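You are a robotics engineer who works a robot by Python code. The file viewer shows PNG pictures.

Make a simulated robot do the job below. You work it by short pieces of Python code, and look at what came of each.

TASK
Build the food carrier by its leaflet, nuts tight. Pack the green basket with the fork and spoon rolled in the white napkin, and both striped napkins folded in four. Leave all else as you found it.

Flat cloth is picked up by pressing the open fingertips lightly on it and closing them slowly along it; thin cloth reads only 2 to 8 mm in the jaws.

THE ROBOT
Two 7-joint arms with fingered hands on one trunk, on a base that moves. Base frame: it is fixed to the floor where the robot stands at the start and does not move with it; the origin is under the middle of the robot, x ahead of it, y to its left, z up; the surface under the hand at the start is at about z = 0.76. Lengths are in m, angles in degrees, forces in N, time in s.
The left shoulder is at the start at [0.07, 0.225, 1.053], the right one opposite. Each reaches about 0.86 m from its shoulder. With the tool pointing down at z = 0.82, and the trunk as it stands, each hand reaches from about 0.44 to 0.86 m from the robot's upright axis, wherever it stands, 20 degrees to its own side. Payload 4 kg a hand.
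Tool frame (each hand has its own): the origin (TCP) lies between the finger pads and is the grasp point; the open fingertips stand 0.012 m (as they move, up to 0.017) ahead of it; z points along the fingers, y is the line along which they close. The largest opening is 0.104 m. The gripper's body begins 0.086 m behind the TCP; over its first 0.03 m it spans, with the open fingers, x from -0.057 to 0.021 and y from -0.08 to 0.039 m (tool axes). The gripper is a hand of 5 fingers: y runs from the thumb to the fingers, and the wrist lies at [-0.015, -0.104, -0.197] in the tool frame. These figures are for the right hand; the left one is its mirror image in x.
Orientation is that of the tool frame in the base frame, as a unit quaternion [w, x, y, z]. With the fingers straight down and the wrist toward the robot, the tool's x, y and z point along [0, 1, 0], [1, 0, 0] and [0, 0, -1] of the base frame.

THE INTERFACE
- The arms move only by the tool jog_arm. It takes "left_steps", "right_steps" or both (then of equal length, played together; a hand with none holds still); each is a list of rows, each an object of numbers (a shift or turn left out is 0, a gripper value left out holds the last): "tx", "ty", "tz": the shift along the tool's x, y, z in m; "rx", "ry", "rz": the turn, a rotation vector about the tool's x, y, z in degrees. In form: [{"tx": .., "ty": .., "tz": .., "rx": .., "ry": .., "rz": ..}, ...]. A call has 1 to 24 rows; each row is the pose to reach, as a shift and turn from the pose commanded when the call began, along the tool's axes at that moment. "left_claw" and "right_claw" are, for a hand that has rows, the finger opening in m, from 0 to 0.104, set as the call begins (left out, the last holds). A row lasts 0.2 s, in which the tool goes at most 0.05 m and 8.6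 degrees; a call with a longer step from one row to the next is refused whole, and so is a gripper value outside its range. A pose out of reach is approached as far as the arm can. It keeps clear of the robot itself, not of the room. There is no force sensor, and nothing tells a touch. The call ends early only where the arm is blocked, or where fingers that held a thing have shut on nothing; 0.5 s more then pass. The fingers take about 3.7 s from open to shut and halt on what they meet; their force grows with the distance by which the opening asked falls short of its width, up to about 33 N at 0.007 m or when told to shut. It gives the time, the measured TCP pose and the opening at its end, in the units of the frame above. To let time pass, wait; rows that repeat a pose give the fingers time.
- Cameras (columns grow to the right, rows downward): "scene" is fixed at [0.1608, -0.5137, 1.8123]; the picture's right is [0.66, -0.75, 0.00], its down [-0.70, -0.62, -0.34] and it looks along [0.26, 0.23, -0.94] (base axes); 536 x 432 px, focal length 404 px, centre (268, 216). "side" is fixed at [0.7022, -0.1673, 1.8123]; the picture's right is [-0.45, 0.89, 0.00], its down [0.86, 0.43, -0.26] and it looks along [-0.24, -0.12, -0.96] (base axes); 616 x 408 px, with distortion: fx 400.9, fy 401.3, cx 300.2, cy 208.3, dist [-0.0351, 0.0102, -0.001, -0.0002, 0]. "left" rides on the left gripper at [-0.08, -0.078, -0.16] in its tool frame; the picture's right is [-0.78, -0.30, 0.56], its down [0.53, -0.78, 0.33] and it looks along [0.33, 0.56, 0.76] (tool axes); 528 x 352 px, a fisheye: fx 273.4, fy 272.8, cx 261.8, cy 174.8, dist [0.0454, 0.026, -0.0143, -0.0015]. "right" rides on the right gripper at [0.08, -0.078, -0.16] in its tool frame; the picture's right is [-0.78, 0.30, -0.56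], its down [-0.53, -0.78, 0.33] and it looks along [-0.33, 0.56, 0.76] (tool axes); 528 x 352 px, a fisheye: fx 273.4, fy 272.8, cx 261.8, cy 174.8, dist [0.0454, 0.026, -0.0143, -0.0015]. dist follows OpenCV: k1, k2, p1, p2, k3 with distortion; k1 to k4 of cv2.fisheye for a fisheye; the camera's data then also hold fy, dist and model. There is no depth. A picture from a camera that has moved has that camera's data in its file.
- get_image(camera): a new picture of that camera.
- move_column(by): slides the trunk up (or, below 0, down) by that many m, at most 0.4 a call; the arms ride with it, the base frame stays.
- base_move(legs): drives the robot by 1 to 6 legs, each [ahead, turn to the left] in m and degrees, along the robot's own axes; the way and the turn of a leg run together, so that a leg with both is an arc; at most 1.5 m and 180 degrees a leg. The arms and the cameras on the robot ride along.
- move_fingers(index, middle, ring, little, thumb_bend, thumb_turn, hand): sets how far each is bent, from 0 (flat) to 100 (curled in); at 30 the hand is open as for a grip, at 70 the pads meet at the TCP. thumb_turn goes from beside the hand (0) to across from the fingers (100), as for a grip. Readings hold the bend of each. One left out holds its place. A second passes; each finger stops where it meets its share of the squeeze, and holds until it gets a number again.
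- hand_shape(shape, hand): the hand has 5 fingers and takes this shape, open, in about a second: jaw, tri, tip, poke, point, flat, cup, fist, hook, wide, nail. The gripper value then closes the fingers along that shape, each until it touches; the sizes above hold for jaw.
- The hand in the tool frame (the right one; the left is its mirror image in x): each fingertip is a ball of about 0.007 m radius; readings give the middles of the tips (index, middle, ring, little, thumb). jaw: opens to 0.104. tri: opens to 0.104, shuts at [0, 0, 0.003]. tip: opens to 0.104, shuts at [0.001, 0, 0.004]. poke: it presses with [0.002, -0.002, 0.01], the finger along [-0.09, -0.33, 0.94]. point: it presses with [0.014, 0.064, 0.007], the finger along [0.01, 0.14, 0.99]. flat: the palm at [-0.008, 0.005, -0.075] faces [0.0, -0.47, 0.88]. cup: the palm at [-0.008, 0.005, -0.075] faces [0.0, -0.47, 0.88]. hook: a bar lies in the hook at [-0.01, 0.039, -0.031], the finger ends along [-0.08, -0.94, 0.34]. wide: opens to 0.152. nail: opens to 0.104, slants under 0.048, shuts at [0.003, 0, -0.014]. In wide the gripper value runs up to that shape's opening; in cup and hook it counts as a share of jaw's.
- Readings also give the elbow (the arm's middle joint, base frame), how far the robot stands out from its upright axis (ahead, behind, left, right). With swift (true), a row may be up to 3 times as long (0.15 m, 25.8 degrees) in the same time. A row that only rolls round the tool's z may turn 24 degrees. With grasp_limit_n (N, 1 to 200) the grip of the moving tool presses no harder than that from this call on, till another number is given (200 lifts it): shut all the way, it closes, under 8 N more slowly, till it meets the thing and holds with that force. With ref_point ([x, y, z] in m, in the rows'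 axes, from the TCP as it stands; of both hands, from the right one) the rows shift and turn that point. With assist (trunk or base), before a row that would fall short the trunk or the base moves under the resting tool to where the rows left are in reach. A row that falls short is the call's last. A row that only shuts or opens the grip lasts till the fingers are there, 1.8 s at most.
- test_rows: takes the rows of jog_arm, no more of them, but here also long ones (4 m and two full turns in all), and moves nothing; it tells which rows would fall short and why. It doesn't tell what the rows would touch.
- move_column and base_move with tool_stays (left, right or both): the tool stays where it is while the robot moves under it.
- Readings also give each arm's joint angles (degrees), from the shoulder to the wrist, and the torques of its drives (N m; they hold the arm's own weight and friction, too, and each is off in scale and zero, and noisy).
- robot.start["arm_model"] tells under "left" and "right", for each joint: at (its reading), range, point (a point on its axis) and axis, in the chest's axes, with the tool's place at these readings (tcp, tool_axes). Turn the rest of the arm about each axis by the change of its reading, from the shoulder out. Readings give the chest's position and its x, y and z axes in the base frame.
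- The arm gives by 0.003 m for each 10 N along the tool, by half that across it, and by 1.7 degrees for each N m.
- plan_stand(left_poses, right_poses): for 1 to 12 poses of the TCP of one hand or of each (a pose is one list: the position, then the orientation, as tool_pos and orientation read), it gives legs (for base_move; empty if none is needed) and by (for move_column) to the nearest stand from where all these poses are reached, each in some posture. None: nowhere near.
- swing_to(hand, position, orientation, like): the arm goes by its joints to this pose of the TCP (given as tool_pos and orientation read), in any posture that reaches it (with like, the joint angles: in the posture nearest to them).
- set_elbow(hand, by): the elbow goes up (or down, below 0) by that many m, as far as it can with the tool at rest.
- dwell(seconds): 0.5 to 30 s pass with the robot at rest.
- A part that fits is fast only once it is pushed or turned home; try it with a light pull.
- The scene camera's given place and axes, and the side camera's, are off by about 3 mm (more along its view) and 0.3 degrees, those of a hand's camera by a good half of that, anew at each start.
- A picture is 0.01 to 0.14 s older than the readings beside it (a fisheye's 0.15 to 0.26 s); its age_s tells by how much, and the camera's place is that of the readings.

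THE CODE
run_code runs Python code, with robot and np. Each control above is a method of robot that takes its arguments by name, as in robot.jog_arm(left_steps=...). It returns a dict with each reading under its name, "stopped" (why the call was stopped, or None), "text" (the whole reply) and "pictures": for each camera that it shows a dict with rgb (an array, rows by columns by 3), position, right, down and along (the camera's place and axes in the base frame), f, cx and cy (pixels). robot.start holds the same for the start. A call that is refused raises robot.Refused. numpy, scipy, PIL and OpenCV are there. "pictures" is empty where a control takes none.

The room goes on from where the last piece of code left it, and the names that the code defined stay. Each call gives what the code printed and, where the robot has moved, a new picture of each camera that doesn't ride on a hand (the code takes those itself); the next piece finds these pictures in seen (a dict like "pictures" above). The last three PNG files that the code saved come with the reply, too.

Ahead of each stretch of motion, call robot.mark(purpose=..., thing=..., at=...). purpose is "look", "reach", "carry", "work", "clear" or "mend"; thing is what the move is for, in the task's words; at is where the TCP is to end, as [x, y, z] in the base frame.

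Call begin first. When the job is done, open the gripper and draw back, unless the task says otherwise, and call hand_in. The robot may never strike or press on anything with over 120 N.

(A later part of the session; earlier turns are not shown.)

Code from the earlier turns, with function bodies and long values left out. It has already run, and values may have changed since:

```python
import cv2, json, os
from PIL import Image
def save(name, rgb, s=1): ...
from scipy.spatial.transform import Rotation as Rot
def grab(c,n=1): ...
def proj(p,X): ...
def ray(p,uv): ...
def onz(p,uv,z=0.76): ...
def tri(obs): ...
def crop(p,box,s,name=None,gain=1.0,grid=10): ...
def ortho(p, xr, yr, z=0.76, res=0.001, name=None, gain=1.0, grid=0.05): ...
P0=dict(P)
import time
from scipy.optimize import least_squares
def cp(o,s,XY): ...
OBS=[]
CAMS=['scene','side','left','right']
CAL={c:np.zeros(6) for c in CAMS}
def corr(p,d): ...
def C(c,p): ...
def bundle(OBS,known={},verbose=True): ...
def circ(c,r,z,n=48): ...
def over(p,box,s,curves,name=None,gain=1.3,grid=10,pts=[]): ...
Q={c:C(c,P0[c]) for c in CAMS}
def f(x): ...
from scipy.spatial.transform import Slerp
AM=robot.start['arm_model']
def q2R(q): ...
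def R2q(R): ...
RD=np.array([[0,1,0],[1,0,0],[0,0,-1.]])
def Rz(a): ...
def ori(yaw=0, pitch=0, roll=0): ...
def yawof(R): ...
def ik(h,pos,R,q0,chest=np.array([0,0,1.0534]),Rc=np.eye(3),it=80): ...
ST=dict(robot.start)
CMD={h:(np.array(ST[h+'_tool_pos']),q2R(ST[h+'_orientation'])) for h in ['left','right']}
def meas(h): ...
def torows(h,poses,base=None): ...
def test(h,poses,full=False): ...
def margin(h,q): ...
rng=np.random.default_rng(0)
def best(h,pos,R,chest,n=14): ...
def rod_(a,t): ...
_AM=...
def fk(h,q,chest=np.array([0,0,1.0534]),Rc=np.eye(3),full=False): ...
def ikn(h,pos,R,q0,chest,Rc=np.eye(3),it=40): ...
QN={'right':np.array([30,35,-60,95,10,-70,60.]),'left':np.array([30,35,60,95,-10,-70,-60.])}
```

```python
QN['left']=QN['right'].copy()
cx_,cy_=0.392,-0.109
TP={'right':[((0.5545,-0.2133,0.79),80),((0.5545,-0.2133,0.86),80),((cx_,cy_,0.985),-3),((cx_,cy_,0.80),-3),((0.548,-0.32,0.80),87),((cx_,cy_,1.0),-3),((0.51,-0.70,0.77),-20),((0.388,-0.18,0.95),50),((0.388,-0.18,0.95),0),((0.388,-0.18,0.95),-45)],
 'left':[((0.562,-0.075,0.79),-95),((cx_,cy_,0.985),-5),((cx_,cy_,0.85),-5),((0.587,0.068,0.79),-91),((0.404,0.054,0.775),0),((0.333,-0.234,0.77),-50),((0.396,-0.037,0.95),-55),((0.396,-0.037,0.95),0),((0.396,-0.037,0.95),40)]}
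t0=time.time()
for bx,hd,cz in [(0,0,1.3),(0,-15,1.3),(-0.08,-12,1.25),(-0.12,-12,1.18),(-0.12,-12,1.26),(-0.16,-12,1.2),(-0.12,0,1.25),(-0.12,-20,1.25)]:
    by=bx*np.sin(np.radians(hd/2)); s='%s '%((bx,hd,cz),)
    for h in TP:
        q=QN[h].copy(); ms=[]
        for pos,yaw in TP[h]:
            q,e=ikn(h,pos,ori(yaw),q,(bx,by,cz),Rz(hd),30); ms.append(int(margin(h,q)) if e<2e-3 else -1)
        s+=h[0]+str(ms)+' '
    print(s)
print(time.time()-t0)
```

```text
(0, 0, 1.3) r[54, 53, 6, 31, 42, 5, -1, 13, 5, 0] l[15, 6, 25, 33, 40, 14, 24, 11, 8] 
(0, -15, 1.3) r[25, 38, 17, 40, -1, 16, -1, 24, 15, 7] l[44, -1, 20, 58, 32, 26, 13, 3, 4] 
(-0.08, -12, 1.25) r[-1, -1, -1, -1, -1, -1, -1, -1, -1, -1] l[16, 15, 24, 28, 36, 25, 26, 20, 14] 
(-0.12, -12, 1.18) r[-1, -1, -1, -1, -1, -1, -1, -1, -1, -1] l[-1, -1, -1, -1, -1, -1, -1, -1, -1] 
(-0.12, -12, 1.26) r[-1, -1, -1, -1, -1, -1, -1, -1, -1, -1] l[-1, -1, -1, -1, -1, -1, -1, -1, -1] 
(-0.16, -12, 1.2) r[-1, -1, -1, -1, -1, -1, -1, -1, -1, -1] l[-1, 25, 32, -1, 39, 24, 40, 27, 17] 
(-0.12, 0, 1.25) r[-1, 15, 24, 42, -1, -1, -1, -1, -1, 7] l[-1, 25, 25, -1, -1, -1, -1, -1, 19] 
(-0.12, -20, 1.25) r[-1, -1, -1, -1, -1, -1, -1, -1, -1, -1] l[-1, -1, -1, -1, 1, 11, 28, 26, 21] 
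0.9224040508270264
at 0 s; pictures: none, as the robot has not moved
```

```python
TP={'right':[((0.5545,-0.2133,0.79),80),((cx_,cy_,0.985),-3),((cx_,cy_,0.80),-3),((0.548,-0.32,0.80),87),((cx_,cy_,1.0),-3),((0.51,-0.70,0.77),-30),((0.388,-0.18,0.95),50),((0.388,-0.18,0.95),0),((0.388,-0.18,0.95),-35)],
 'left':[((0.562,-0.075,0.79),-95),((cx_,cy_,0.985),-5),((cx_,cy_,0.85),-5),((0.587,0.068,0.79),-91),((0.404,0.054,0.775),0),((0.333,-0.234,0.77),-50),((0.396,-0.037,0.95),-55),((0.396,-0.037,0.95),0),((0.396,-0.037,0.95),35)]}
res=[]
for bx in [0,-0.03,-0.06]:
 for hd in [0,-6,-12]:
  for cz in [1.17,1.23,1.29,1.35]:
    by=bx*np.sin(np.radians(hd/2)); al={}
    for h in TP:
        ms=[]
        for pos,yaw in TP[h]:
            q,e=ikn(h,pos,ori(yaw),QN[h],(bx,by,cz),Rz(hd),40); ms.append(int(margin(h,q)) if e<2e-3 else -1)
        al[h]=ms
    res.append((min(al['left']+al['right']),(bx,hd,cz),al))
res.sort(key=lambda t:-t[0]-0.01*np.mean(t[2]['left']+t[2]['right']))
for r in res[:14]: print(r)
```

```text
(10, (-0.06, -6, 1.17), {'right': [44, 16, 25, 27, 16, 10, 22, 12, 17], 'left': [28, 28, 21, 44, 26, 21, 24, 23, 15]})
(7, (-0.06, 0, 1.17), {'right': [46, 11, 21, 33, 12, 29, 17, 7, 12], 'left': [14, 25, 22, 32, 27, 16, 29, 27, 18]})
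(1, (-0.03, 0, 1.17), {'right': [49, 6, 16, 36, 6, 42, 11, 1, 6], 'left': [23, 23, 19, 40, 24, 16, 23, 23, 9]})
(1, (0, 0, 1.29), {'right': [56, 5, 29, 43, 4, 5, 12, 4, 1], 'left': [17, 17, 24, 35, 39, 14, 24, 9, 2]})
(-1, (-0.03, -12, 1.17), {'right': [42, 15, 25, 31, 16, 21, 21, 11, 16], 'left': [44, 24, 16, 50, 17, 27, 13, 14, -1]})
(-1, (-0.06, -12, 1.17), {'right': [31, 21, 30, -1, 21, -1, 28, 17, 21], 'left': [39, 26, 19, 47, 21, 27, 19, 19, 12]})
(-1, (-0.03, -6, 1.17), {'right': [46, 11, 20, 34, 11, 34, 16, 6, 11], 'left': [34, 27, 17, 48, 21, 21, 18, 19, -1]})
(-1, (0, -12, 1.23), {'right': [44, 11, 27, 37, 10, 21, 17, 8, 12], 'left': [45, 21, 10, 56, 21, 26, 10, 12, -1]})
(-1, (0, -12, 1.17), {'right': [47, 10, 20, 35, 10, 39, 15, 5, 10], 'left': [48, 20, 11, 53, 13, 26, 8, 10, -1]})
(-1, (-0.03, -6, 1.23), {'right': [48, 11, 28, 33, 11, 5, 18, 8, 13], 'left': [30, 24, 15, 46, 29, 20, 20, 20, -1]})
(-1, (0, -6, 1.23), {'right': [52, 6, 23, 39, 6, 32, 12, 3, 8], 'left': [35, 23, 11, 51, 25, 20, 15, 16, -1]})
(-1, (-0.03, -12, 1.23), {'right': [37, 16, 32, 5, 16, -1, 23, 13, 16], 'left': [40, 22, 13, 53, 25, 26, 15, 16, -1]})
(-1, (0, -6, 1.17), {'right': [49, 5, 16, 37, 5, 46, 10, 0, 6], 'left': [39, 25, 13, 51, 16, 21, 12, 14, -1]})
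(-1, (-0.03, 0, 1.23), {'right': [51, 7, 24, 38, 6, 26, 14, 4, 9], 'left': [17, 23, 18, 35, 32, 15, 25, 21, -1]})
at 0 s; pictures: none, as the robot has not moved
```

```python
print('leaflet top',tri([(Q['scene'],cp((230,0),7,(1064,548))),(Q['side'],cp((0,0),2.5,(528,860)))]))
print('handle top',tri([(Q['left'],cp((240,130),5,(1122,152))),(Q['right'],cp((0,0),6,(1028,240))),(Q['scene'],cp((150,85),7,(1167,755)))]), tri([(Q['left'],cp((240,130),5,(1258,315))),(Q['right'],cp((0,0),6,(872,410))),(Q['scene'],cp((150,85),7,(1068,872)))]))
print('handle posts',onz(Q['left'],cp((240,130),5,(1108,184)),0.766),onz(Q['left'],cp((240,130),5,(1243,353)),0.766),onz(Q['right'],cp((0,0),6,(833,523)),0.766))
ch=np.array([-0.06,0.004,1.173]); Rc=Rz(-8)
for h,pos,yaw in [('right',(0.50,-0.33,1.02),55),('left',(0.48,0.12,1.06),-60)]:
    q1,e=ikn(h,pos,ori(yaw),QN[h],ch,Rc); q0=np.array(ST[h+'_joint angles']); print(h,np.round(q1),e)
    for s in np.linspace(0,1,9):
        p,R,pts,_=fk(h,q0+(q1-q0)*s,ch,Rc,True); print('  ',np.round(p,2),np.round(R[:,2],1),'elb',np.round(pts[3],2),'wr',np.round(pts[5],2))
```

```text
leaflet top (array([ 0.8212, -0.292 ,  1.0228]), [0.29, 0.37])
handle top (array([ 0.5799, -0.3178,  0.8007]), [0.53, 0.71, 0.6]) (array([ 0.5151, -0.3211,  0.7998]), [0.23, 0.51, 0.26])
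handle posts [ 0.5836 -0.317   0.766 ] [ 0.5119 -0.3206  0.766 ] [ 0.511  -0.3224  0.766 ]
right [ 78.  51. -63.  80. 101. -76. -36.] 4.742874840267547e-16
   [ 0.24 -0.52  1.02] [-0.  0. -1.] elb [-0.09 -0.45  1.41] wr [ 0.14 -0.52  1.21]
   [ 0.31 -0.56  1.04] [ 0.3 -0.  -0.9] elb [-0.12 -0.49  1.36] wr [ 0.14 -0.55  1.2 ]
   [ 0.35 -0.61  1.06] [ 0.5 -0.2 -0.9] elb [-0.12 -0.52  1.3 ] wr [ 0.16 -0.57  1.17]
   [ 0.38 -0.65  1.05] [ 0.5 -0.3 -0.8] elb [-0.1  -0.54  1.24] wr [ 0.19 -0.58  1.15]
   [ 0.41 -0.65  1.02] [ 0.4 -0.3 -0.9] elb [-0.07 -0.56  1.19] wr [ 0.24 -0.57  1.14]
   [ 0.44 -0.62  0.98] [ 0.2 -0.2 -0.9] elb [-0.02 -0.56  1.15] wr [ 0.29 -0.56  1.14]
   [ 0.47 -0.54  0.96] [ 0.1 -0.1 -1. ] elb [ 0.04 -0.55  1.13] wr [ 0.35 -0.53  1.15]
   [ 0.49 -0.44  0.98] [ 0.  -0.1 -1. ] elb [ 0.1  -0.53  1.12] wr [ 0.4  -0.48  1.18]
   [ 0.5  -0.33  1.02] [ 0. -0. -1.] elb [ 0.16 -0.5   1.14] wr [ 0.45 -0.42  1.22]
left [ 82.  57. -65. 108.  93. -72.  -2.] 4.710277376051325e-16
   [ 0.46 -0.17  1.2 ] [ 0.  0. -1.] elb [0.33 0.16 1.32] wr [ 0.35 -0.14  1.4 ]
   [ 0.39 -0.23  1.2 ] [-0.5 -0.5 -0.8] elb [0.34 0.2  1.3 ] wr [ 0.39 -0.1   1.39]
   [ 0.35 -0.25  1.28] [-0.7 -0.7 -0.1] elb [0.35 0.24 1.28] wr [ 0.41 -0.05  1.37]
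   [ 0.39 -0.22  1.38] [-0.4 -0.8  0.5] elb [0.36 0.28 1.25] wr [ 0.43 -0.    1.36]
   [ 0.49 -0.16  1.43] [ 0.2 -0.6  0.8] elb [0.35 0.32 1.23] wr [0.45 0.04 1.34]
   [ 0.59 -0.07  1.39] [ 0.8 -0.3  0.5] elb [0.34 0.35 1.2 ] wr [0.46 0.09 1.32]
   [0.64 0.01 1.27] [ 1.  -0.1 -0.2] elb [0.32 0.39 1.18] wr [0.46 0.14 1.3 ]
   [0.6  0.07 1.14] [ 0.6 -0.  -0.8] elb [0.3  0.43 1.17] wr [0.45 0.18 1.28]
   [0.48 0.12 1.06] [-0. -0. -1.] elb [0.27 0.46 1.16] wr [0.44 0.22 1.26]
at 0 s; pictures: none, as the robot has not moved
```

```python
def upd(r,sync=()):
    global ST
    for k,v in r.items():
        if k!='pictures': ST[k]=v
    for h in sync: CMD[h]=meas(h)
    return r
def show(h):
    p,R=meas(h); pc,Rc_=CMD[h]
    print(h,'t=%.1f'%ST['clock'],np.round(p,4),'yaw %.1f'%yawof(R),'z',np.round(R[:,2],3),'err mm',np.round((p-pc)*1000,1),'deg',np.round(Rot.from_matrix(R@Rc_.T).as_rotvec(degrees=True),1),'w',ST[h+'_width'],'q',np.round(ST[h+'_joint angles']).astype(int).tolist(),'stop',ST['stopped'])
robot.mark(purpose='reach',thing='red tin of the food carrier',at=[0.5545,-0.2133,0.79])
r=upd(robot.move_column(by=0.12),['left','right']); print(r['stopped'])
r=upd(robot.base_move(legs=[[-0.06,-8]]),['left','right']); print(r['text'])
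```

```text
None
clock: 3.6
left_tool_pos: [0.4575, -0.1723, 1.1992]
left_orientation: [-0.002, 0.755, 0.656, 0.001]
left_width: 0.1037
left_shape: jaw
left_bend: [30.0, 30.0, 30.0, 30.0, 30.0, 97.0]
left_fingertips: [[-0.0063, 0.0586, 0.0028], [0.0111, 0.0588, 0.0037], [0.0282, 0.0597, 0.0001], [0.0426, 0.0572, -0.0192], [-0.0011, -0.059, 0.0019]]
left_joint angles: [116.7, 0.1, -83.1, 76.3, -101.6, 94.3, -105.0]
left_joint torques: [12.34, 2.19, 4.7, -1.86, -0.84, -0.31, 0.03]
left_elbow: [0.329, 0.157, 1.323]
right_tool_pos: [0.2419, -0.5225, 1.0166]
right_orientation: [-0.002, 0.755, 0.655, 0.001]
right_width: 0.1037
right_shape: jaw
right_bend: [30.0, 30.0, 30.0, 30.0, 30.0, 97.0]
right_fingertips: [[0.0057, 0.0583, 0.0028], [-0.0105, 0.0589, 0.0032], [-0.0286, 0.0584, 0.0008], [-0.0434, 0.0571, -0.0187], [-0.0003, -0.0587, 0.0015]]
right_joint angles: [12.9, 139.2, -45.8, 123.9, -34.5, 12.6, 156.2]
right_joint torques: [3.79, 9.63, 4.39, -3.68, 0.06, -0.76, 0.09]
right_elbow: [-0.094, -0.447, 1.41]
trunk travel left (down, up): [-0.668, 0.272]
robot x, y, heading: [-0.0621, 0.0078, -8.1]
stands out: [0.61, 0.27, 0.31, 0.54]
chest position: [-0.0585, 0.004, 1.1726]
chest axes: [[0.9902, -0.1395, -0.0014], [0.1395, 0.9902, -0.0002], [0.0015, 0.0, 1.0]]
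at 4 s; pictures: scene, side
```

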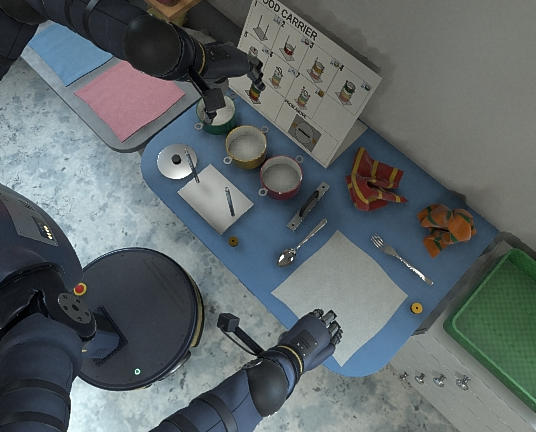

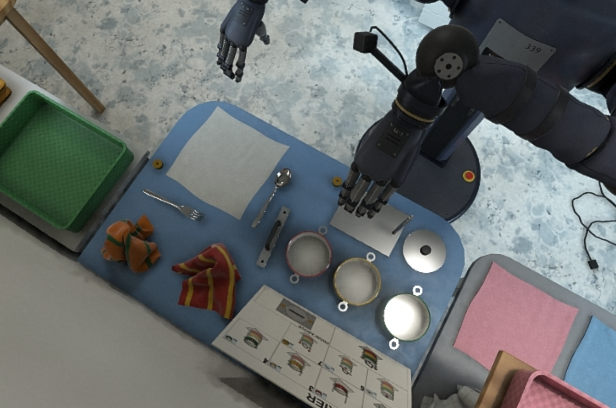

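```python
P1={c:grab(c,6) for c in CAMS}
def chest(): return np.array(ST['chest position']),Rot.from_matrix(np.array(ST['chest axes']).T).as_matrix()
def swing(h,pos,R,like=None):
    if like is None:
        like,e=ikn(h,pos,R,QN[h],*chest()); print('like',np.round(like),e)
    r=upd(robot.swing_to(hand=h,position=[float(v) for v in pos],orientation=R2q(R),like=[float(v) for v in like]))
    p,Rm=meas(h)
    CMD[h]=(np.array(pos,float),R) if np.linalg.norm(p-pos)<0.003 else (p,Rm)
    show(h); return r
robot.mark(purpose='reach',thing='yellow tin of the food carrier',at=[0.52,0.08,1.05])
try:
    swing('left',(0.52,0.08,1.05),ori(-80))
except robot.Refused as e: print('refused',e)
```

```text
like [ 84.  45. -68.  90. 103. -75. -28.] 5.013320832966251e-16
left t=8.8 [0.5203 0.0803 1.0496] yaw -79.9 z [ 0.002  0.002 -1.   ] err mm [ 0.3  0.3 -0.4] deg [ 0.1 -0.1  0.1] w 0.1037 q [81, 44, -64, 90, 101, -77, -28] stop None
at 9 s; pictures: scene, side
```

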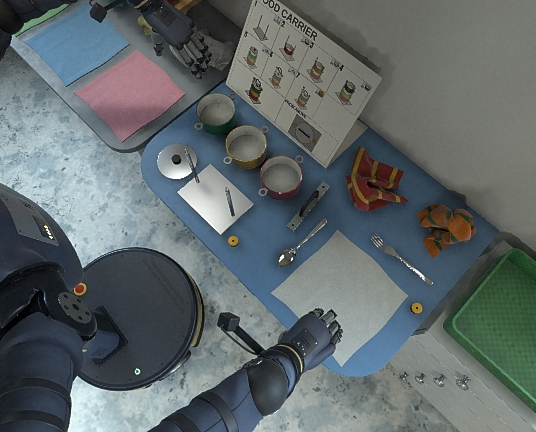

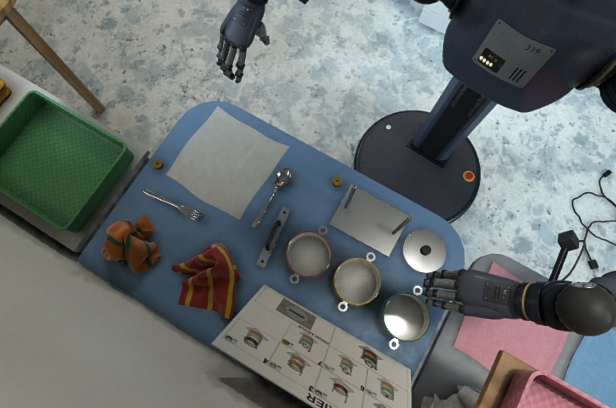

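```python
P2={c:grab(c,6) for c in ['scene','side','left']}
robot.mark(purpose='reach',thing='red tin of the food carrier',at=[0.5545,-0.2133,0.79])
swing('right',(0.52,-0.28,0.98),ori(70))
r=upd(robot.hand_shape(shape='wide',hand='right')); print(ST['right_width'],ST['right_fingertips'],ST['right_bend'])
P2['right']=grab('right',6)
save('a.png',P2['right']['rgb'],2.5); save('b.png',P2['left']['rgb'],2.5); save('c.png',P1['left']['rgb'],2.5)
```

```text
like [ 77.  41. -66.  71. 104. -78. -51.] 1.5700924586837752e-16
right t=13.4 [ 0.52   -0.2798  0.9798] yaw 70.0 z [-0.002 -0.002 -1.   ] err mm [ 0.   0.2 -0.2] deg [-0.1  0.1 -0. ] w 0.1037 q [75, 40, -62, 72, 102, -79, -51] stop None
0.1508 [[0.0058, 0.082, -0.0141], [-0.0111, 0.0806, -0.0111], [-0.0279, 0.082, -0.0146], [-0.0451, 0.0739, -0.0337], [0.0013, -0.0834, -0.0141]] [15.0, 17.0, 14.0, 4.0, 0.0, 100.0]
at 14 s; pictures: scene, side, a.png, b.png, c.png
```

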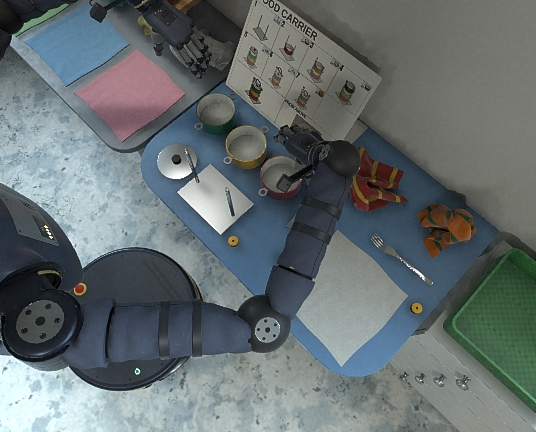

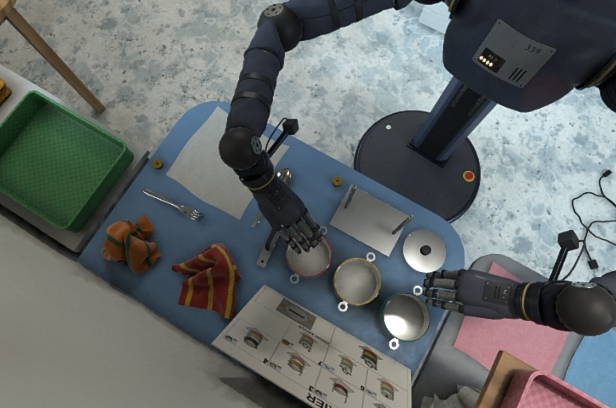

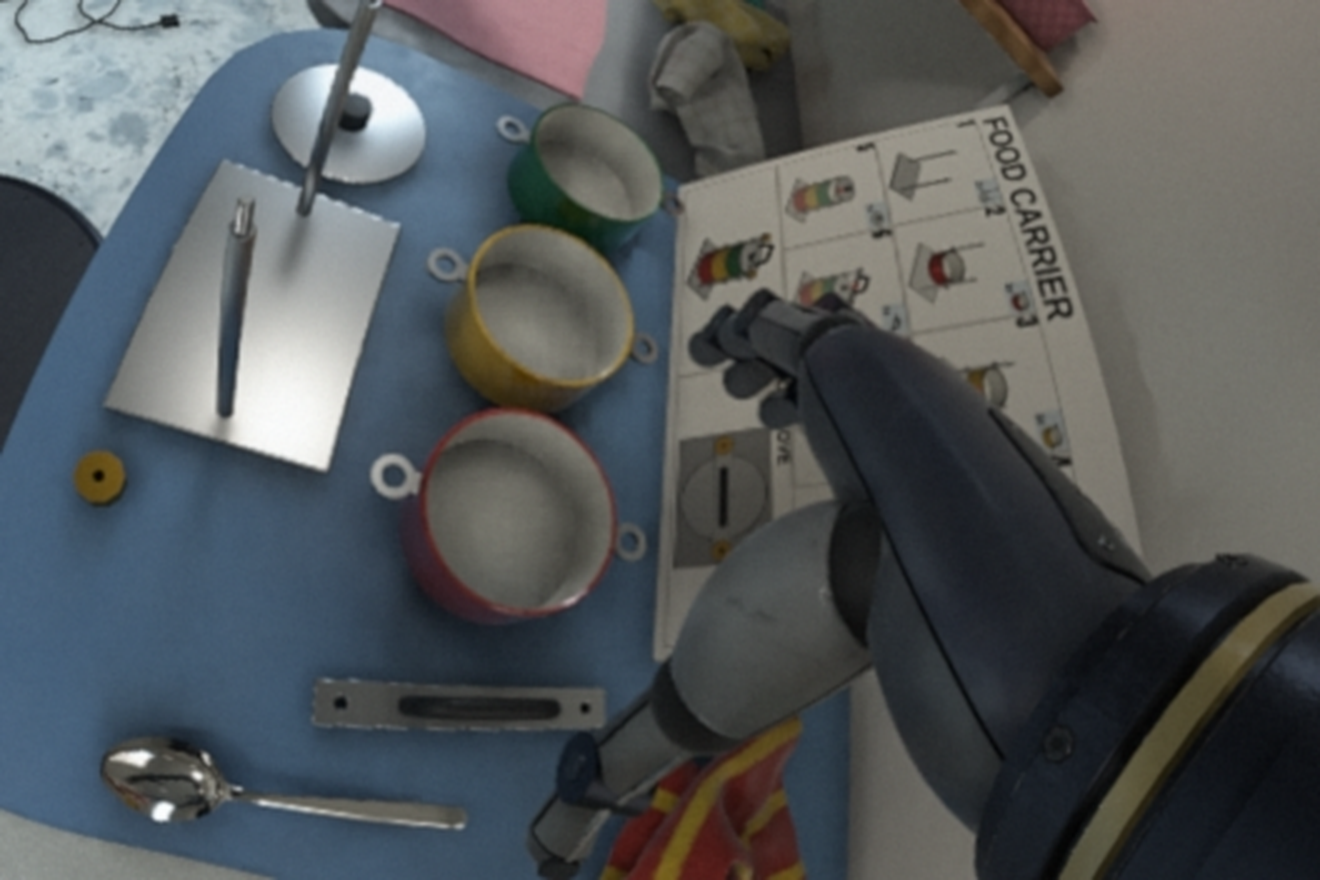

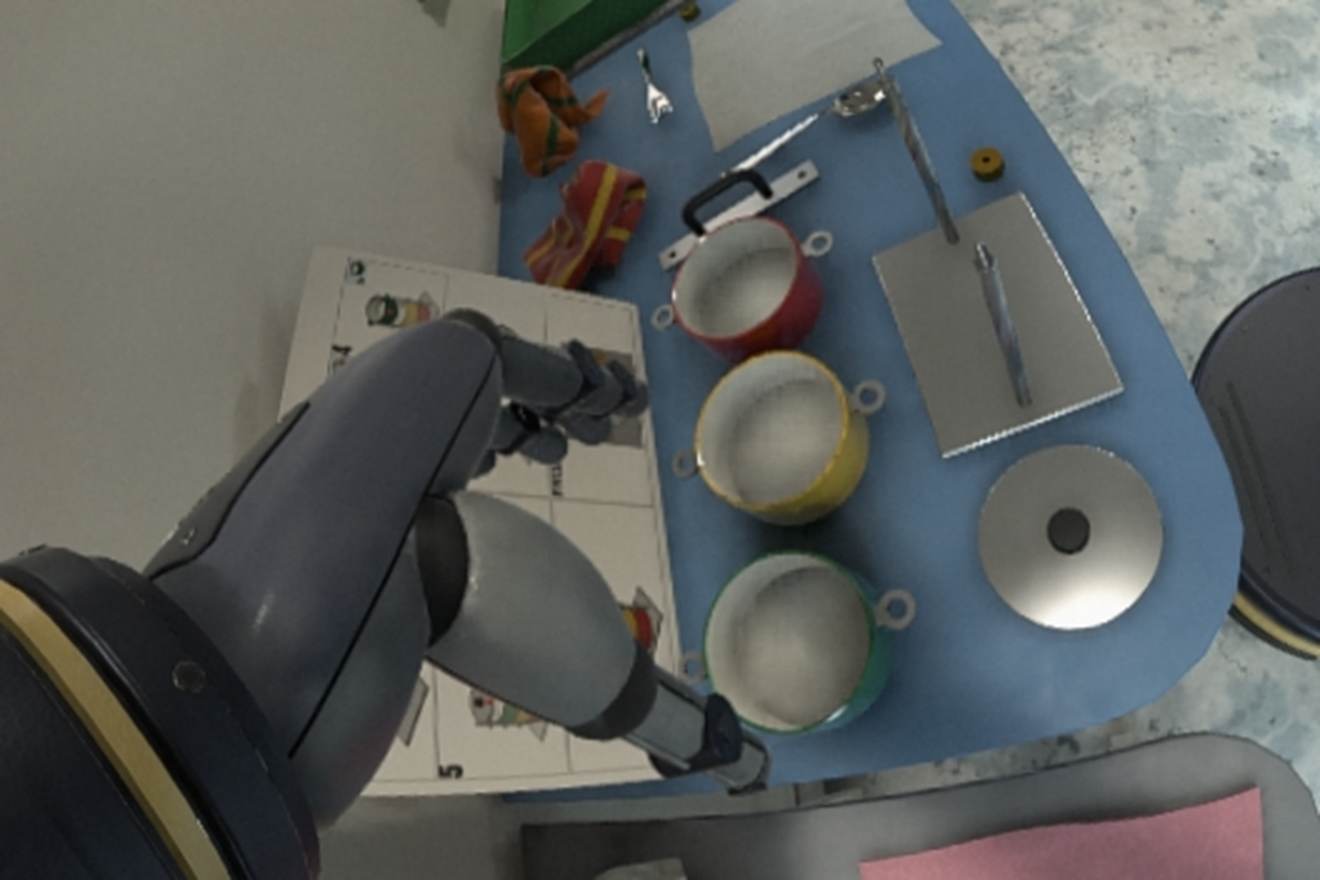

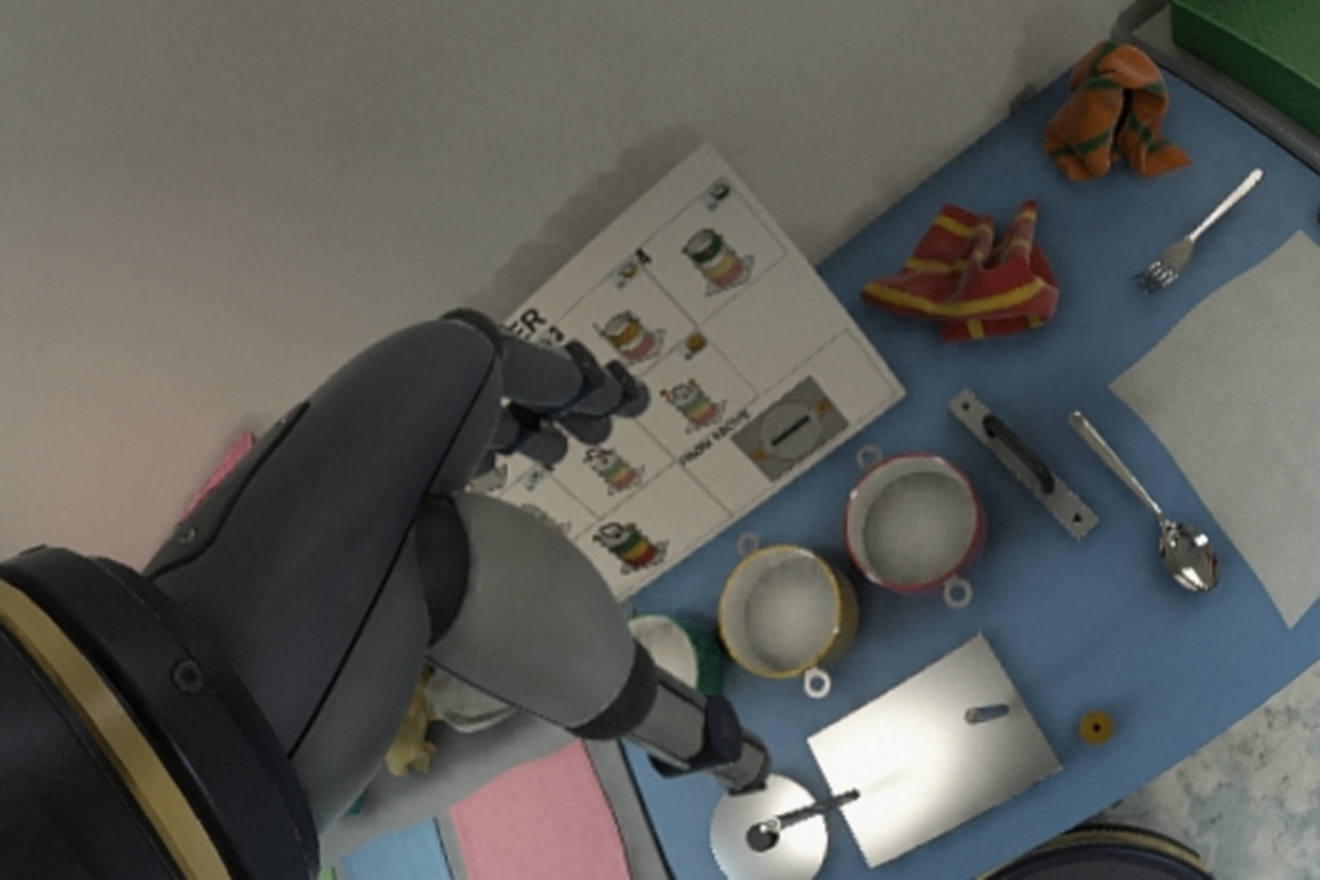

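```python
r2={'gn':(513,128),'yn':(447,265),'yf':(644,349),'rn':(395,476),'rf':(630,541),'hn':(340,702),'hf':(586,708),'nut1':(98,476),'pNR':(105,406),'pFR':(327,472),'pFL':(400,225),'pNL':(225,161),'knob':(356,105),'leaf':(655,659)}
l2={'gn':(895,609),'yn':(867,397),'yf':(685,463),'rn':(818,244),'rf':(663,317),'hn':(804,176),'hf':(673,254),'nut1':(987,160),'pNR':(1022,192),'pFR':(873,258),'pFL':(944,458),'pNL':(1123,389),'knob':(1069,529),'leaf':(637,304),'wFL':(715,153),'wNL':(941,42)}
l1={'yn':(817,683),'yf':(749,545),'rn':(958,592),'rf':(869,457),'hn':(1077,518),'hf':(966,406),'nut1':(1096,727),'pNR':(1061,768),'pFR':(980,633),'pFL':(807,740),'pNL':(872,867),'leaf':(905,394),'wFL':(1110,387),'wNL':(1291,629)}
for k,v in r2.items(): OBS.append(('right',P2['right'],k,cp((0,0),2.5,v),0.45))
for k,v in l2.items(): OBS.append(('left',P2['left'],k,cp((0,0),2.5,v),0.45))
for k,v in l1.items(): OBS.append(('left',P1['left'],k,cp((0,0),2.5,v),0.45))
X=bundle(OBS)
def rodcurves(c):
    return [circ(c,0.003,0.944),circ(c,0.003,0.932),circ(c,0.0045,0.932),circ(c,0.0045,0.766)]
rodR=np.array([0.3882,-0.1815]); rodL=np.array([0.3962,-0.0372])
cur=rodcurves(rodR)+rodcurves(rodL)
a=over(C('right',P2['right']),(70,60,130,180),9,cur); b=over(C('left',P2['left']),(335,10,425,170),7,cur); a0=crop(P2['right'],(70,60,130,180),9,gain=1.3); b0=crop(P2['left'],(335,10,425,170),7,gain=1.3)
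def hcat(ims,name):
    H=max(i.shape[0] for i in ims); Image.fromarray(np.hstack([np.pad(i,((0,H-i.shape[0]),(0,4),(0,0))) for i in ims])).save(name)
hcat([a0,a],'a.png'); hcat([b0,b],'b.png')
```

```text
scene [-0.3  0.6 -0.2] [-0.01 -0.01  0.25]
side [ 0.4  1.3 -2.1] [-0.05  0.18  0.02]
left [-0.6 -0.1  2. ] [-0.36  0.52 -0.03]
right [ 0.9  2.4 -0.2] [-0.08  0.01 -0.01]
gf [0.6574 0.0659 0.8001] [('side', 0.1), ('left', 0.1)]
gn [0.5132 0.0676 0.8037] [('scene', 0.2), ('side', 0.2), ('right', 0.3), ('left', 0.4)]
hf [ 0.6184 -0.3173  0.7641] [('scene', 0.1), ('side', 0.1), ('left', 0.2), ('right', 0.1), ('left', 0.5), ('left', 0.6)]
hn [ 0.4744 -0.3254  0.764 ] [('scene', 0.1), ('side', 0.2), ('left', 0.4), ('right', 0.1), ('right', 0.4), ('left', 1.1), ('left', 1.4)]
knob [0.4017 0.0537 0.7803] [('scene', 0.2), ('side', 0.4), ('right', 0.7), ('left', 0.2)]
leaf [ 0.6694 -0.285   0.7609] [('scene', 0.2), ('side', 0.2), ('left', 0.1), ('right', 0.5), ('right', 0.9), ('left', 0.7), ('left', 1.5)]
nut1 [ 0.3312 -0.2354  0.7708] [('scene', 0.2), ('side', 0.1), ('left', 0.4), ('right', 0.2), ('left', 0.3), ('left', 1.9)]
nut2 [ 0.5087 -0.7059  0.7706] [('scene', 0.0), ('side', 0.0)]
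pFL [ 0.4585 -0.0247  0.7657] [('scene', 0.4), ('left', 0.3), ('right', 0.5), ('left', 0.4), ('left', 0.7)]
pFR [ 0.4495 -0.2033  0.7645] [('scene', 0.3), ('side', 0.2), ('left', 0.4), ('right', 0.1), ('right', 0.1), ('left', 0.5), ('left', 1.1)]
pNL [ 0.333  -0.0186  0.7666] [('scene', 0.5), ('right', 0.3), ('left', 0.4), ('left', 1.1)]
pNR [ 0.3215 -0.1965  0.7643] [('scene', 0.1), ('left', 0.9), ('right', 0.3), ('left', 0.3), ('left', 1.6)]
rRb [ 0.386  -0.1832  0.7648] [('scene', 0.2), ('side', 0.8), ('left', 0.3)]
rRt [ 0.3866 -0.1831  0.9426] [('scene', 0.3), ('side', 0.1), ('left', 0.1)]
rf [ 0.6247 -0.2195  0.801 ] [('scene', 0.2), ('side', 0.1), ('left', 0.2), ('right', 0.4), ('left', 0.2), ('left', 0.7)]
rn [ 0.4813 -0.2096  0.8018] [('scene', 0.1), ('side', 0.0), ('left', 0.5), ('right', 0.1), ('right', 0.1), ('left', 0.2), ('left', 1.1)]
wFL [ 0.5464 -0.4261  0.7566] [('right', 0.2), ('scene', 0.4), ('side', 0.6), ('left', 0.3), ('left', 0.6)]
wFR [ 0.5229 -0.6727  0.7618] [('scene', 0.0), ('side', 0.0)]
wNL [ 0.294  -0.4024  0.758 ] [('right', 0.3), ('scene', 0.2), ('side', 0.3), ('left', 0.9), ('left', 1.1)]
wNR [ 0.2733 -0.6498  0.7589] [('scene', 0.1), ('side', 0.1)]
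yf [ 0.632  -0.0825  0.8012] [('scene', 0.2), ('side', 0.0), ('left', 0.1), ('right', 0.2), ('left', 0.1), ('left', 0.2)]
yn [ 0.4886 -0.0709  0.8022] [('scene', 0.3), ('left', 0.3), ('right', 0.2), ('left', 0.5), ('left', 1.0)]
at 14 s; pictures: a.png, b.png
```

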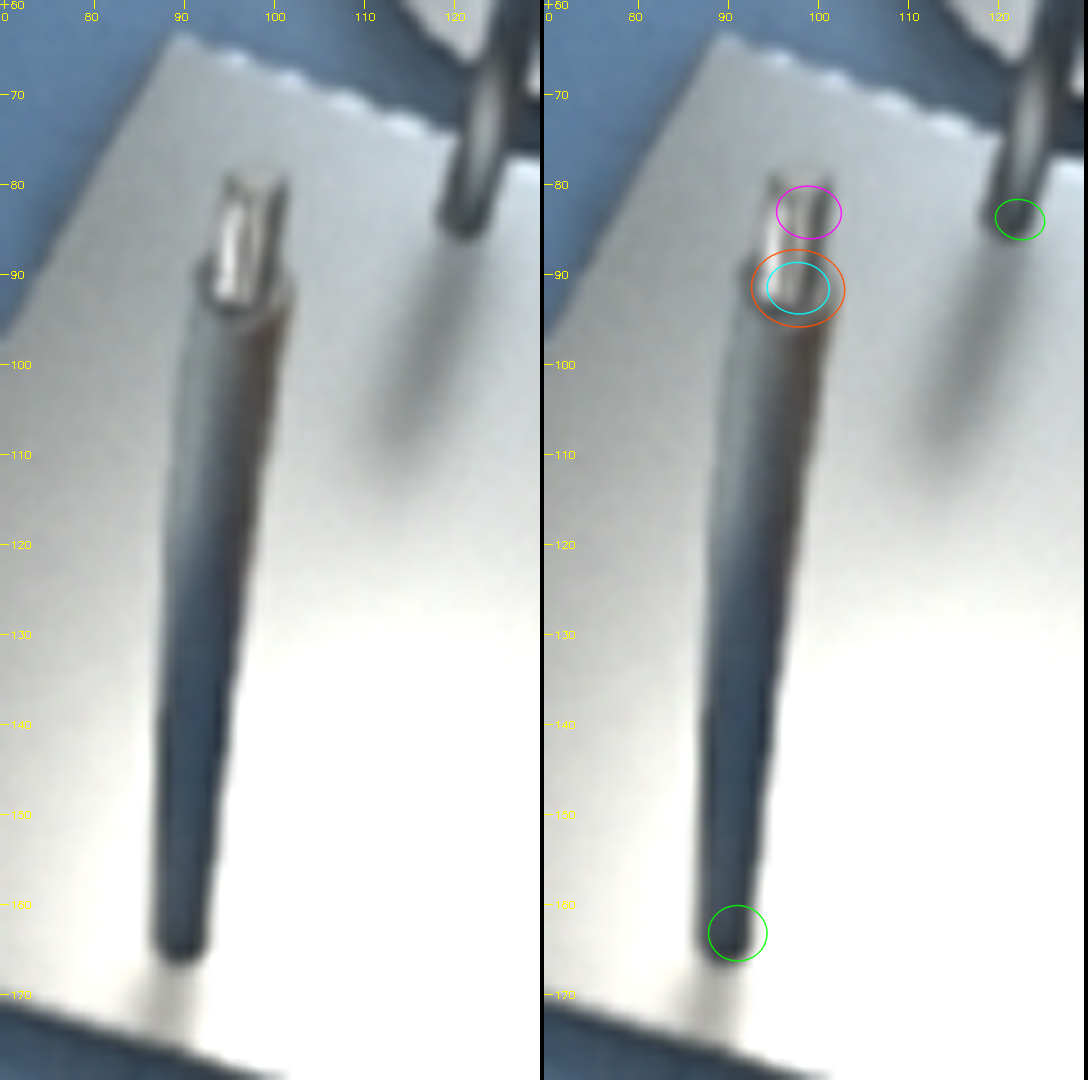

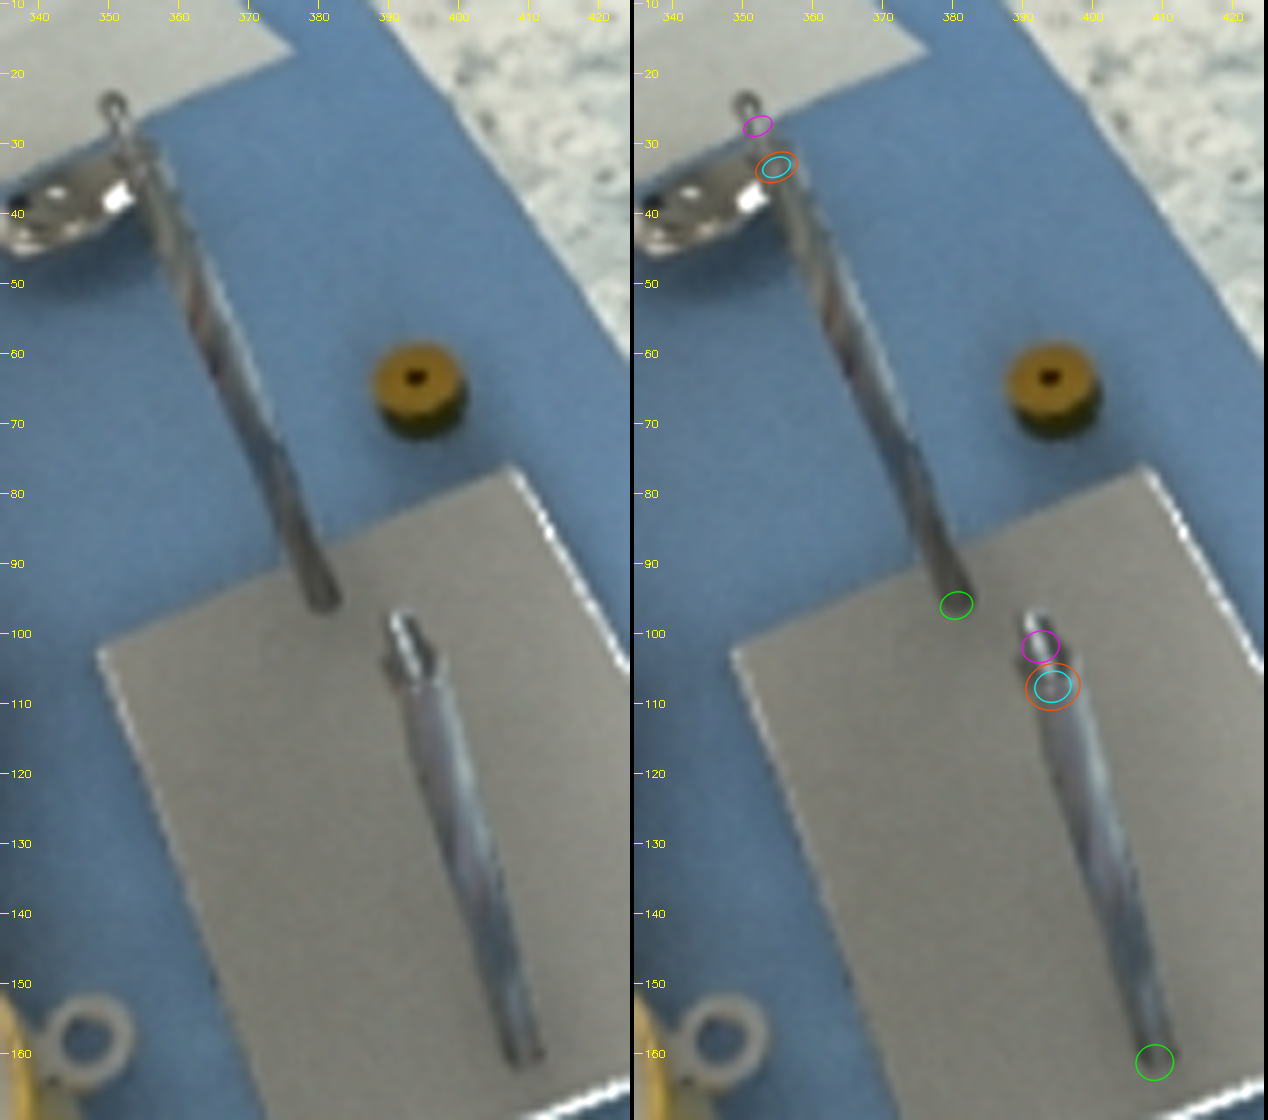

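```python
IMC={}
def C(c,p):
    q=corr(p,CAL[c])
    return corr(q,IMC[id(p)]) if id(p) in IMC else q
LOOSE={id(P0['left']),id(P0['right'])}
def bundle(OBS,known={},verbose=True):
    names=sorted({o[2] for o in OBS if (sum(1 for b in OBS if b[2]==o[2])>1) or o[2] in known})
    ob=[o for o in OBS if o[2] in names]
    X0=[known[n][0] if n in known else tri([(C(o[0],o[1]),o[3]) for o in ob if o[2]==n])[0] for n in names]
    ims={}
    for o in ob:
        k=id(o[1]) if o[0] in('left','right') else o[0]
        ims.setdefault(k,dict(c=o[0],p=o[1],i=[],uv=[],s=[])); ims[k]['i'].append(names.index(o[2])); ims[k]['uv'].append(o[3]); ims[k]['s'].append(o[4] if len(o)>4 else 0.35)
    hk=[k for k in ims if not isinstance(k,str)]
    sig={'scene':[.005,.005,.005]+[np.radians(.4)]*3,'side':[.005,.005,.005]+[np.radians(.4)]*3,'left':[.0017,.0017,.0025]+[np.radians(.18)]*3,'right':[.0017,.0017,.0025]+[np.radians(.18)]*3}
    n0=24+6*len(hk)
    def f(x):
        d={c:x[6*i:6*i+6] for i,c in enumerate(CAMS)}; XX=x[n0:].reshape(-1,3)
        r=[d[c]/np.array(sig[c]) for c in CAMS]
        for k,m in ims.items():
            q=corr(m['p'],d[m['c']])
            if k in hk:
                j=24+6*hk.index(k); e=x[j:j+6]; q=corr(q,e)
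                r.append(e/np.array([.003]*3+[np.radians(.4)]*3 if k in LOOSE else [.0006]*3+[np.radians(.1)]*3))
            r.append(((proj(q,XX[m['i']])-np.array(m['uv']))/np.array(m['s'])[:,None]).ravel())
        for n in known:
            if n in names: r.append((XX[names.index(n)]-known[n][0])/known[n][1])
        return np.concatenate(r)
    s=least_squares(f,np.concatenate([CAL[c] for c in CAMS]+[IMC.get(k,np.zeros(6)) for k in hk]+X0),loss='soft_l1',f_scale=2,x_scale=0.001)
    for i,c in enumerate(CAMS): CAL[c]=s.x[6*i:6*i+6].copy()
    for j,k in enumerate(hk): IMC[k]=s.x[24+6*j:30+6*j].copy()
    X=dict(zip(names,s.x[n0:].reshape(-1,3)))
    if verbose:
        for c in CAMS: print(c,np.round(CAL[c][:3]*1000,1),np.round(np.degrees(CAL[c][3:]),2))
        for k in hk: print(' img',ims[k]['c'],np.round(IMC[k][:3]*1000,1),np.round(np.degrees(IMC[k][3:]),2))
        for n in names: print(n,np.round(X[n],4),[float(np.round(np.linalg.norm(proj(C(o[0],o[1]),X[n])[0]-o[3]),1)) for o in ob if o[2]==n])
    return X
OBS=[o for o in OBS if o[2] not in('rRt','rRb','rLt','rLb')]
OBS+= [('right',P2['right'],'rRt',cp((70,60),9,(257,188))),('right',P2['right'],'rRs',cp((70,60),9,(245,290))),('right',P2['right'],'rRb',cp((70,60),9,(181,938))),('right',P2['right'],'rLb',cp((70,60),9,(462,218))),
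 ('left',P2['left'],'rRt',cp((335,10),7,(113,103))),('left',P2['left'],'rRs',cp((335,10),7,(136,158))),('left',P2['left'],'rRb',cp((335,10),7,(323,600))),
 ('left',P2['left'],'rLt',cp((335,10),7,(399,622))),('left',P2['left'],'rLs',cp((335,10),7,(412,668))),('left',P2['left'],'rLb',cp((335,10),7,(524,1054))),
 ('scene',P0['scene'],'rRt',cp((150,85),7,(540,724)),0.6),('scene',P0['scene'],'rLt',cp((150,85),7,(249,455)),0.6),('side',P0['side'],'rRt',cp((245,165),6,(658,124)),0.6)]
X=bundle(OBS)
```

```text
scene [ 0.5 -1.4  4. ] [ 0.08 -0.11  0.19]
side [ 0.7  1.6 -0.4] [-0.1   0.27 -0.02]
left [ 0.3  1.  -1. ] [-0.26  0.15 -0.02]
right [1.2 0.2 0.2] [ 0.02  0.17 -0.01]
 img left [-0.3  0.1  2.3] [ 0.1  -0.06  0.06]
 img right [-1.5  0.3 -0.6] [ 0.38 -0.14  0.  ]
 img right [0.2 0.  0. ] [-0.01  0.06 -0.  ]
 img left [0.1 0.  0.4] [-0.03  0.02 -0.02]
 img left [-0.1  0.1 -0.5] [-0.04  0.03  0.01]
gf [0.6575 0.0664 0.8053] [0.1, 0.1]
gn [0.5138 0.0688 0.8068] [0.1, 0.2, 0.1, 0.2]
hf [ 0.6185 -0.3144  0.7681] [0.2, 0.2, 0.1, 0.2, 0.3, 0.0]
hn [ 0.4755 -0.3223  0.7674] [0.1, 0.3, 0.2, 0.2, 0.5, 0.7, 0.3]
knob [0.4028 0.0549 0.7837] [0.3, 0.5, 0.5, 0.3]
leaf [ 0.669  -0.2818  0.7657] [0.2, 0.1, 0.1, 0.2, 0.4, 0.6, 0.8]
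nut1 [ 0.3332 -0.233   0.7739] [0.2, 0.2, 0.1, 0.3, 0.2, 0.6]
nut2 [ 0.5098 -0.7004  0.7745] [0.0, 0.0]
pFL [ 0.4596 -0.0232  0.7688] [0.3, 0.0, 0.4, 0.2, 0.3]
pFR [ 0.4507 -0.201   0.7678] [0.3, 0.3, 0.1, 0.1, 0.1, 0.3, 0.2]
pNL [ 0.3343 -0.0172  0.7695] [0.5, 0.5, 0.5, 0.5]
pNR [ 0.3234 -0.1943  0.7673] [0.1, 0.3, 0.4, 0.3, 0.7]
rLb [ 0.3955 -0.037   0.7697] [0.1, 0.1]
rLt [ 0.3958 -0.0374  0.95  ] [0.0, 0.1]
rRb [ 0.3883 -0.181   0.7695] [0.1, 0.1]
rRs [ 0.3887 -0.1815  0.9357] [0.0, 0.0]
rRt [ 0.3884 -0.1815  0.9513] [0.1, 0.2, 0.7, 0.2]
rf [ 0.6248 -0.2172  0.8048] [0.2, 0.1, 0.1, 0.2, 0.2, 0.1]
rn [ 0.482  -0.2074  0.8052] [0.1, 0.1, 0.3, 0.1, 0.1, 0.2, 0.5]
wFL [ 0.5464 -0.4222  0.7621] [0.1, 0.4, 0.2, 0.5, 0.8]
wFR [ 0.524  -0.6674  0.7658] [0.0, 0.0]
wNL [ 0.2966 -0.3995  0.7628] [0.0, 0.4, 0.3, 0.6, 0.1]
wNR [ 0.276  -0.6448  0.7629] [0.1, 0.1]
yf [ 0.6323 -0.0808  0.8048] [0.2, 0.1, 0.2, 0.3, 0.1, 0.4]
yn [ 0.4894 -0.0693  0.8053] [0.3, 0.2, 0.2, 0.3, 0.3]
at 14 s; pictures: none, as the robot has not moved
```

```python
def plan(start,wps,v=0.22,w=40,blend=0.25,n=None):
    # wps: (pos,R[,speed]); returns poses 0.2 s apart, corners blended
    P_=[np.array(start[0],float)]; R_=[start[1]]; T=[0]
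    for wp in wps:
        p=np.array(wp[0],float); R=wp[1] if wp[1] is not None else R_[-1]; vv=wp[2] if len(wp)>2 else v
        a=np.degrees(Rot.from_matrix(R_[-1].T@R).magnitude())
        T.append(T[-1]+max(np.linalg.norm(p-P_[-1])/vv,a/w,1e-3)); P_.append(p); R_.append(R)
    T=np.array(T); P_=np.array(P_); sl=Slerp(T,Rot.from_matrix(R_))
    N=int(np.ceil((T[-1]+blend)/0.2-1e-9))
    if n: N=max(N,n)
    out=[]
    for k in range(1,N+1):
        t=(T[-1]+blend)*k/N; ts=np.clip(t-np.linspace(0,blend,9),0,T[-1])
        out.append((np.array([np.interp(ts,T,P_[:,i]).mean() for i in range(3)]),sl(ts).mean().as_matrix()))
    return out
def play(left=None,right=None,lc=None,rc=None,quiet=False,**kw):
    po={h:p for h,p in (('left',left),('right',right)) if p is not None}
    N=max(len(p) for p in po.values())
    po={h:list(p)+[p[-1]]*(N-len(p)) for h,p in po.items()}
    nch=-(-N//24); sz=-(-N//nch)
    for i in range(0,N,sz):
        a={h+'_steps':torows(h,p[i:i+sz]) for h,p in po.items()}
        if i==0:
            if lc is not None: a['left_claw']=float(lc)
            if rc is not None: a['right_claw']=float(rc)
        r=upd(robot.jog_arm(**a,**kw))
        bad=r['stopped'] is not None
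        for h,p in po.items():
            pe,Re=p[i:i+sz][-1]; pm,Rm=meas(h)
            if bad or np.linalg.norm(pm-pe)>0.012: CMD[h]=(pm,Rm); bad=True
            else: CMD[h]=(np.array(pe),Re)
        if bad: print('!!',r['text'][:1500]); break
    if not quiet:
        for h in po: show(h)
    return not bad
def go(h,wps,claw=None,v=0.22,w=40,blend=0.25,n=None,chk=True,**kw):
    po=plan(CMD[h],wps,v,w,blend,n)
    if chk and not ok(h,po): raise RuntimeError('short')
    return play(**{h:po,('lc' if h=='left' else 'rc'):claw},**kw)
def ok(h,po,verbose=False):
    if len(po)>24: po=[po[int(round(i))] for i in np.linspace(0,len(po)-1,24)]
    r=robot.test_rows(**{h+'_steps':torows(h,po)})
    s=[v for k,v in r.items() if 'fall short' in k and not str(v).startswith('no')]
    if s or verbose: print(r['text'].split('\n')[0])
    return not s
def grip(h,wd,n=1,**kw):
    return play(**{h:[CMD[h]]*n,('lc' if h=='left' else 'rc'):wd},**kw)
def tips(h):
    p,R=meas(h); return p+np.array(ST[h+'_fingertips'])@R.T
cR=(X['rn']+X['rf'])/2; Rg=ori(86); g=cR[:2]+0.004*Rg[:2,0]
rc=(np.array([0.3884,-0.1813])+np.array([0.3957,-0.0372]))/2
Rp=ori(-3); pp=rc+0.004*Rp[:2,0]
ok('right',[((*g,0.85),Rg),((*g,0.797),Rg),((*g,0.93),Rg),((0.48,-0.17,1.0),ori(45)),((*pp,1.0),Rp),((*pp,0.8),Rp)],True)
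go('right',[((*g,0.86),Rg),((*g,0.835),Rg,0.08)],claw=0.123,v=0.15)
print(ST['right_fingertips'])
p=grab('right',4)
over(C('right',p),(100,60,400,352),4,[circ(cR,0.0575,0.814),circ((X['yn']+X['yf'])/2,0.0575,0.814),circ(X['rn'],0.0065,X['rn'][2])],'a.png',pts=list(tips('right'))+[t-[0,0,0.021] for t in tips('right')])
```

```text
every row is in reach
right t=16.4 [ 0.5493 -0.2118  0.8344] yaw 85.6 z [-0.002  0.    -1.   ] err mm [-0.1  0.2 -0.6] deg [ 0.   0.1 -0.4] w 0.1232 q [68, 22, -66, 47, 101, -76, -77] stop None
[[0.0058, 0.0681, -0.0043], [-0.0118, 0.0684, -0.0016], [-0.0285, 0.0693, -0.005], [-0.0424, 0.0654, -0.0263], [-0.0003, -0.0685, -0.0032]]
at 16 s; pictures: scene, side, a.png
```

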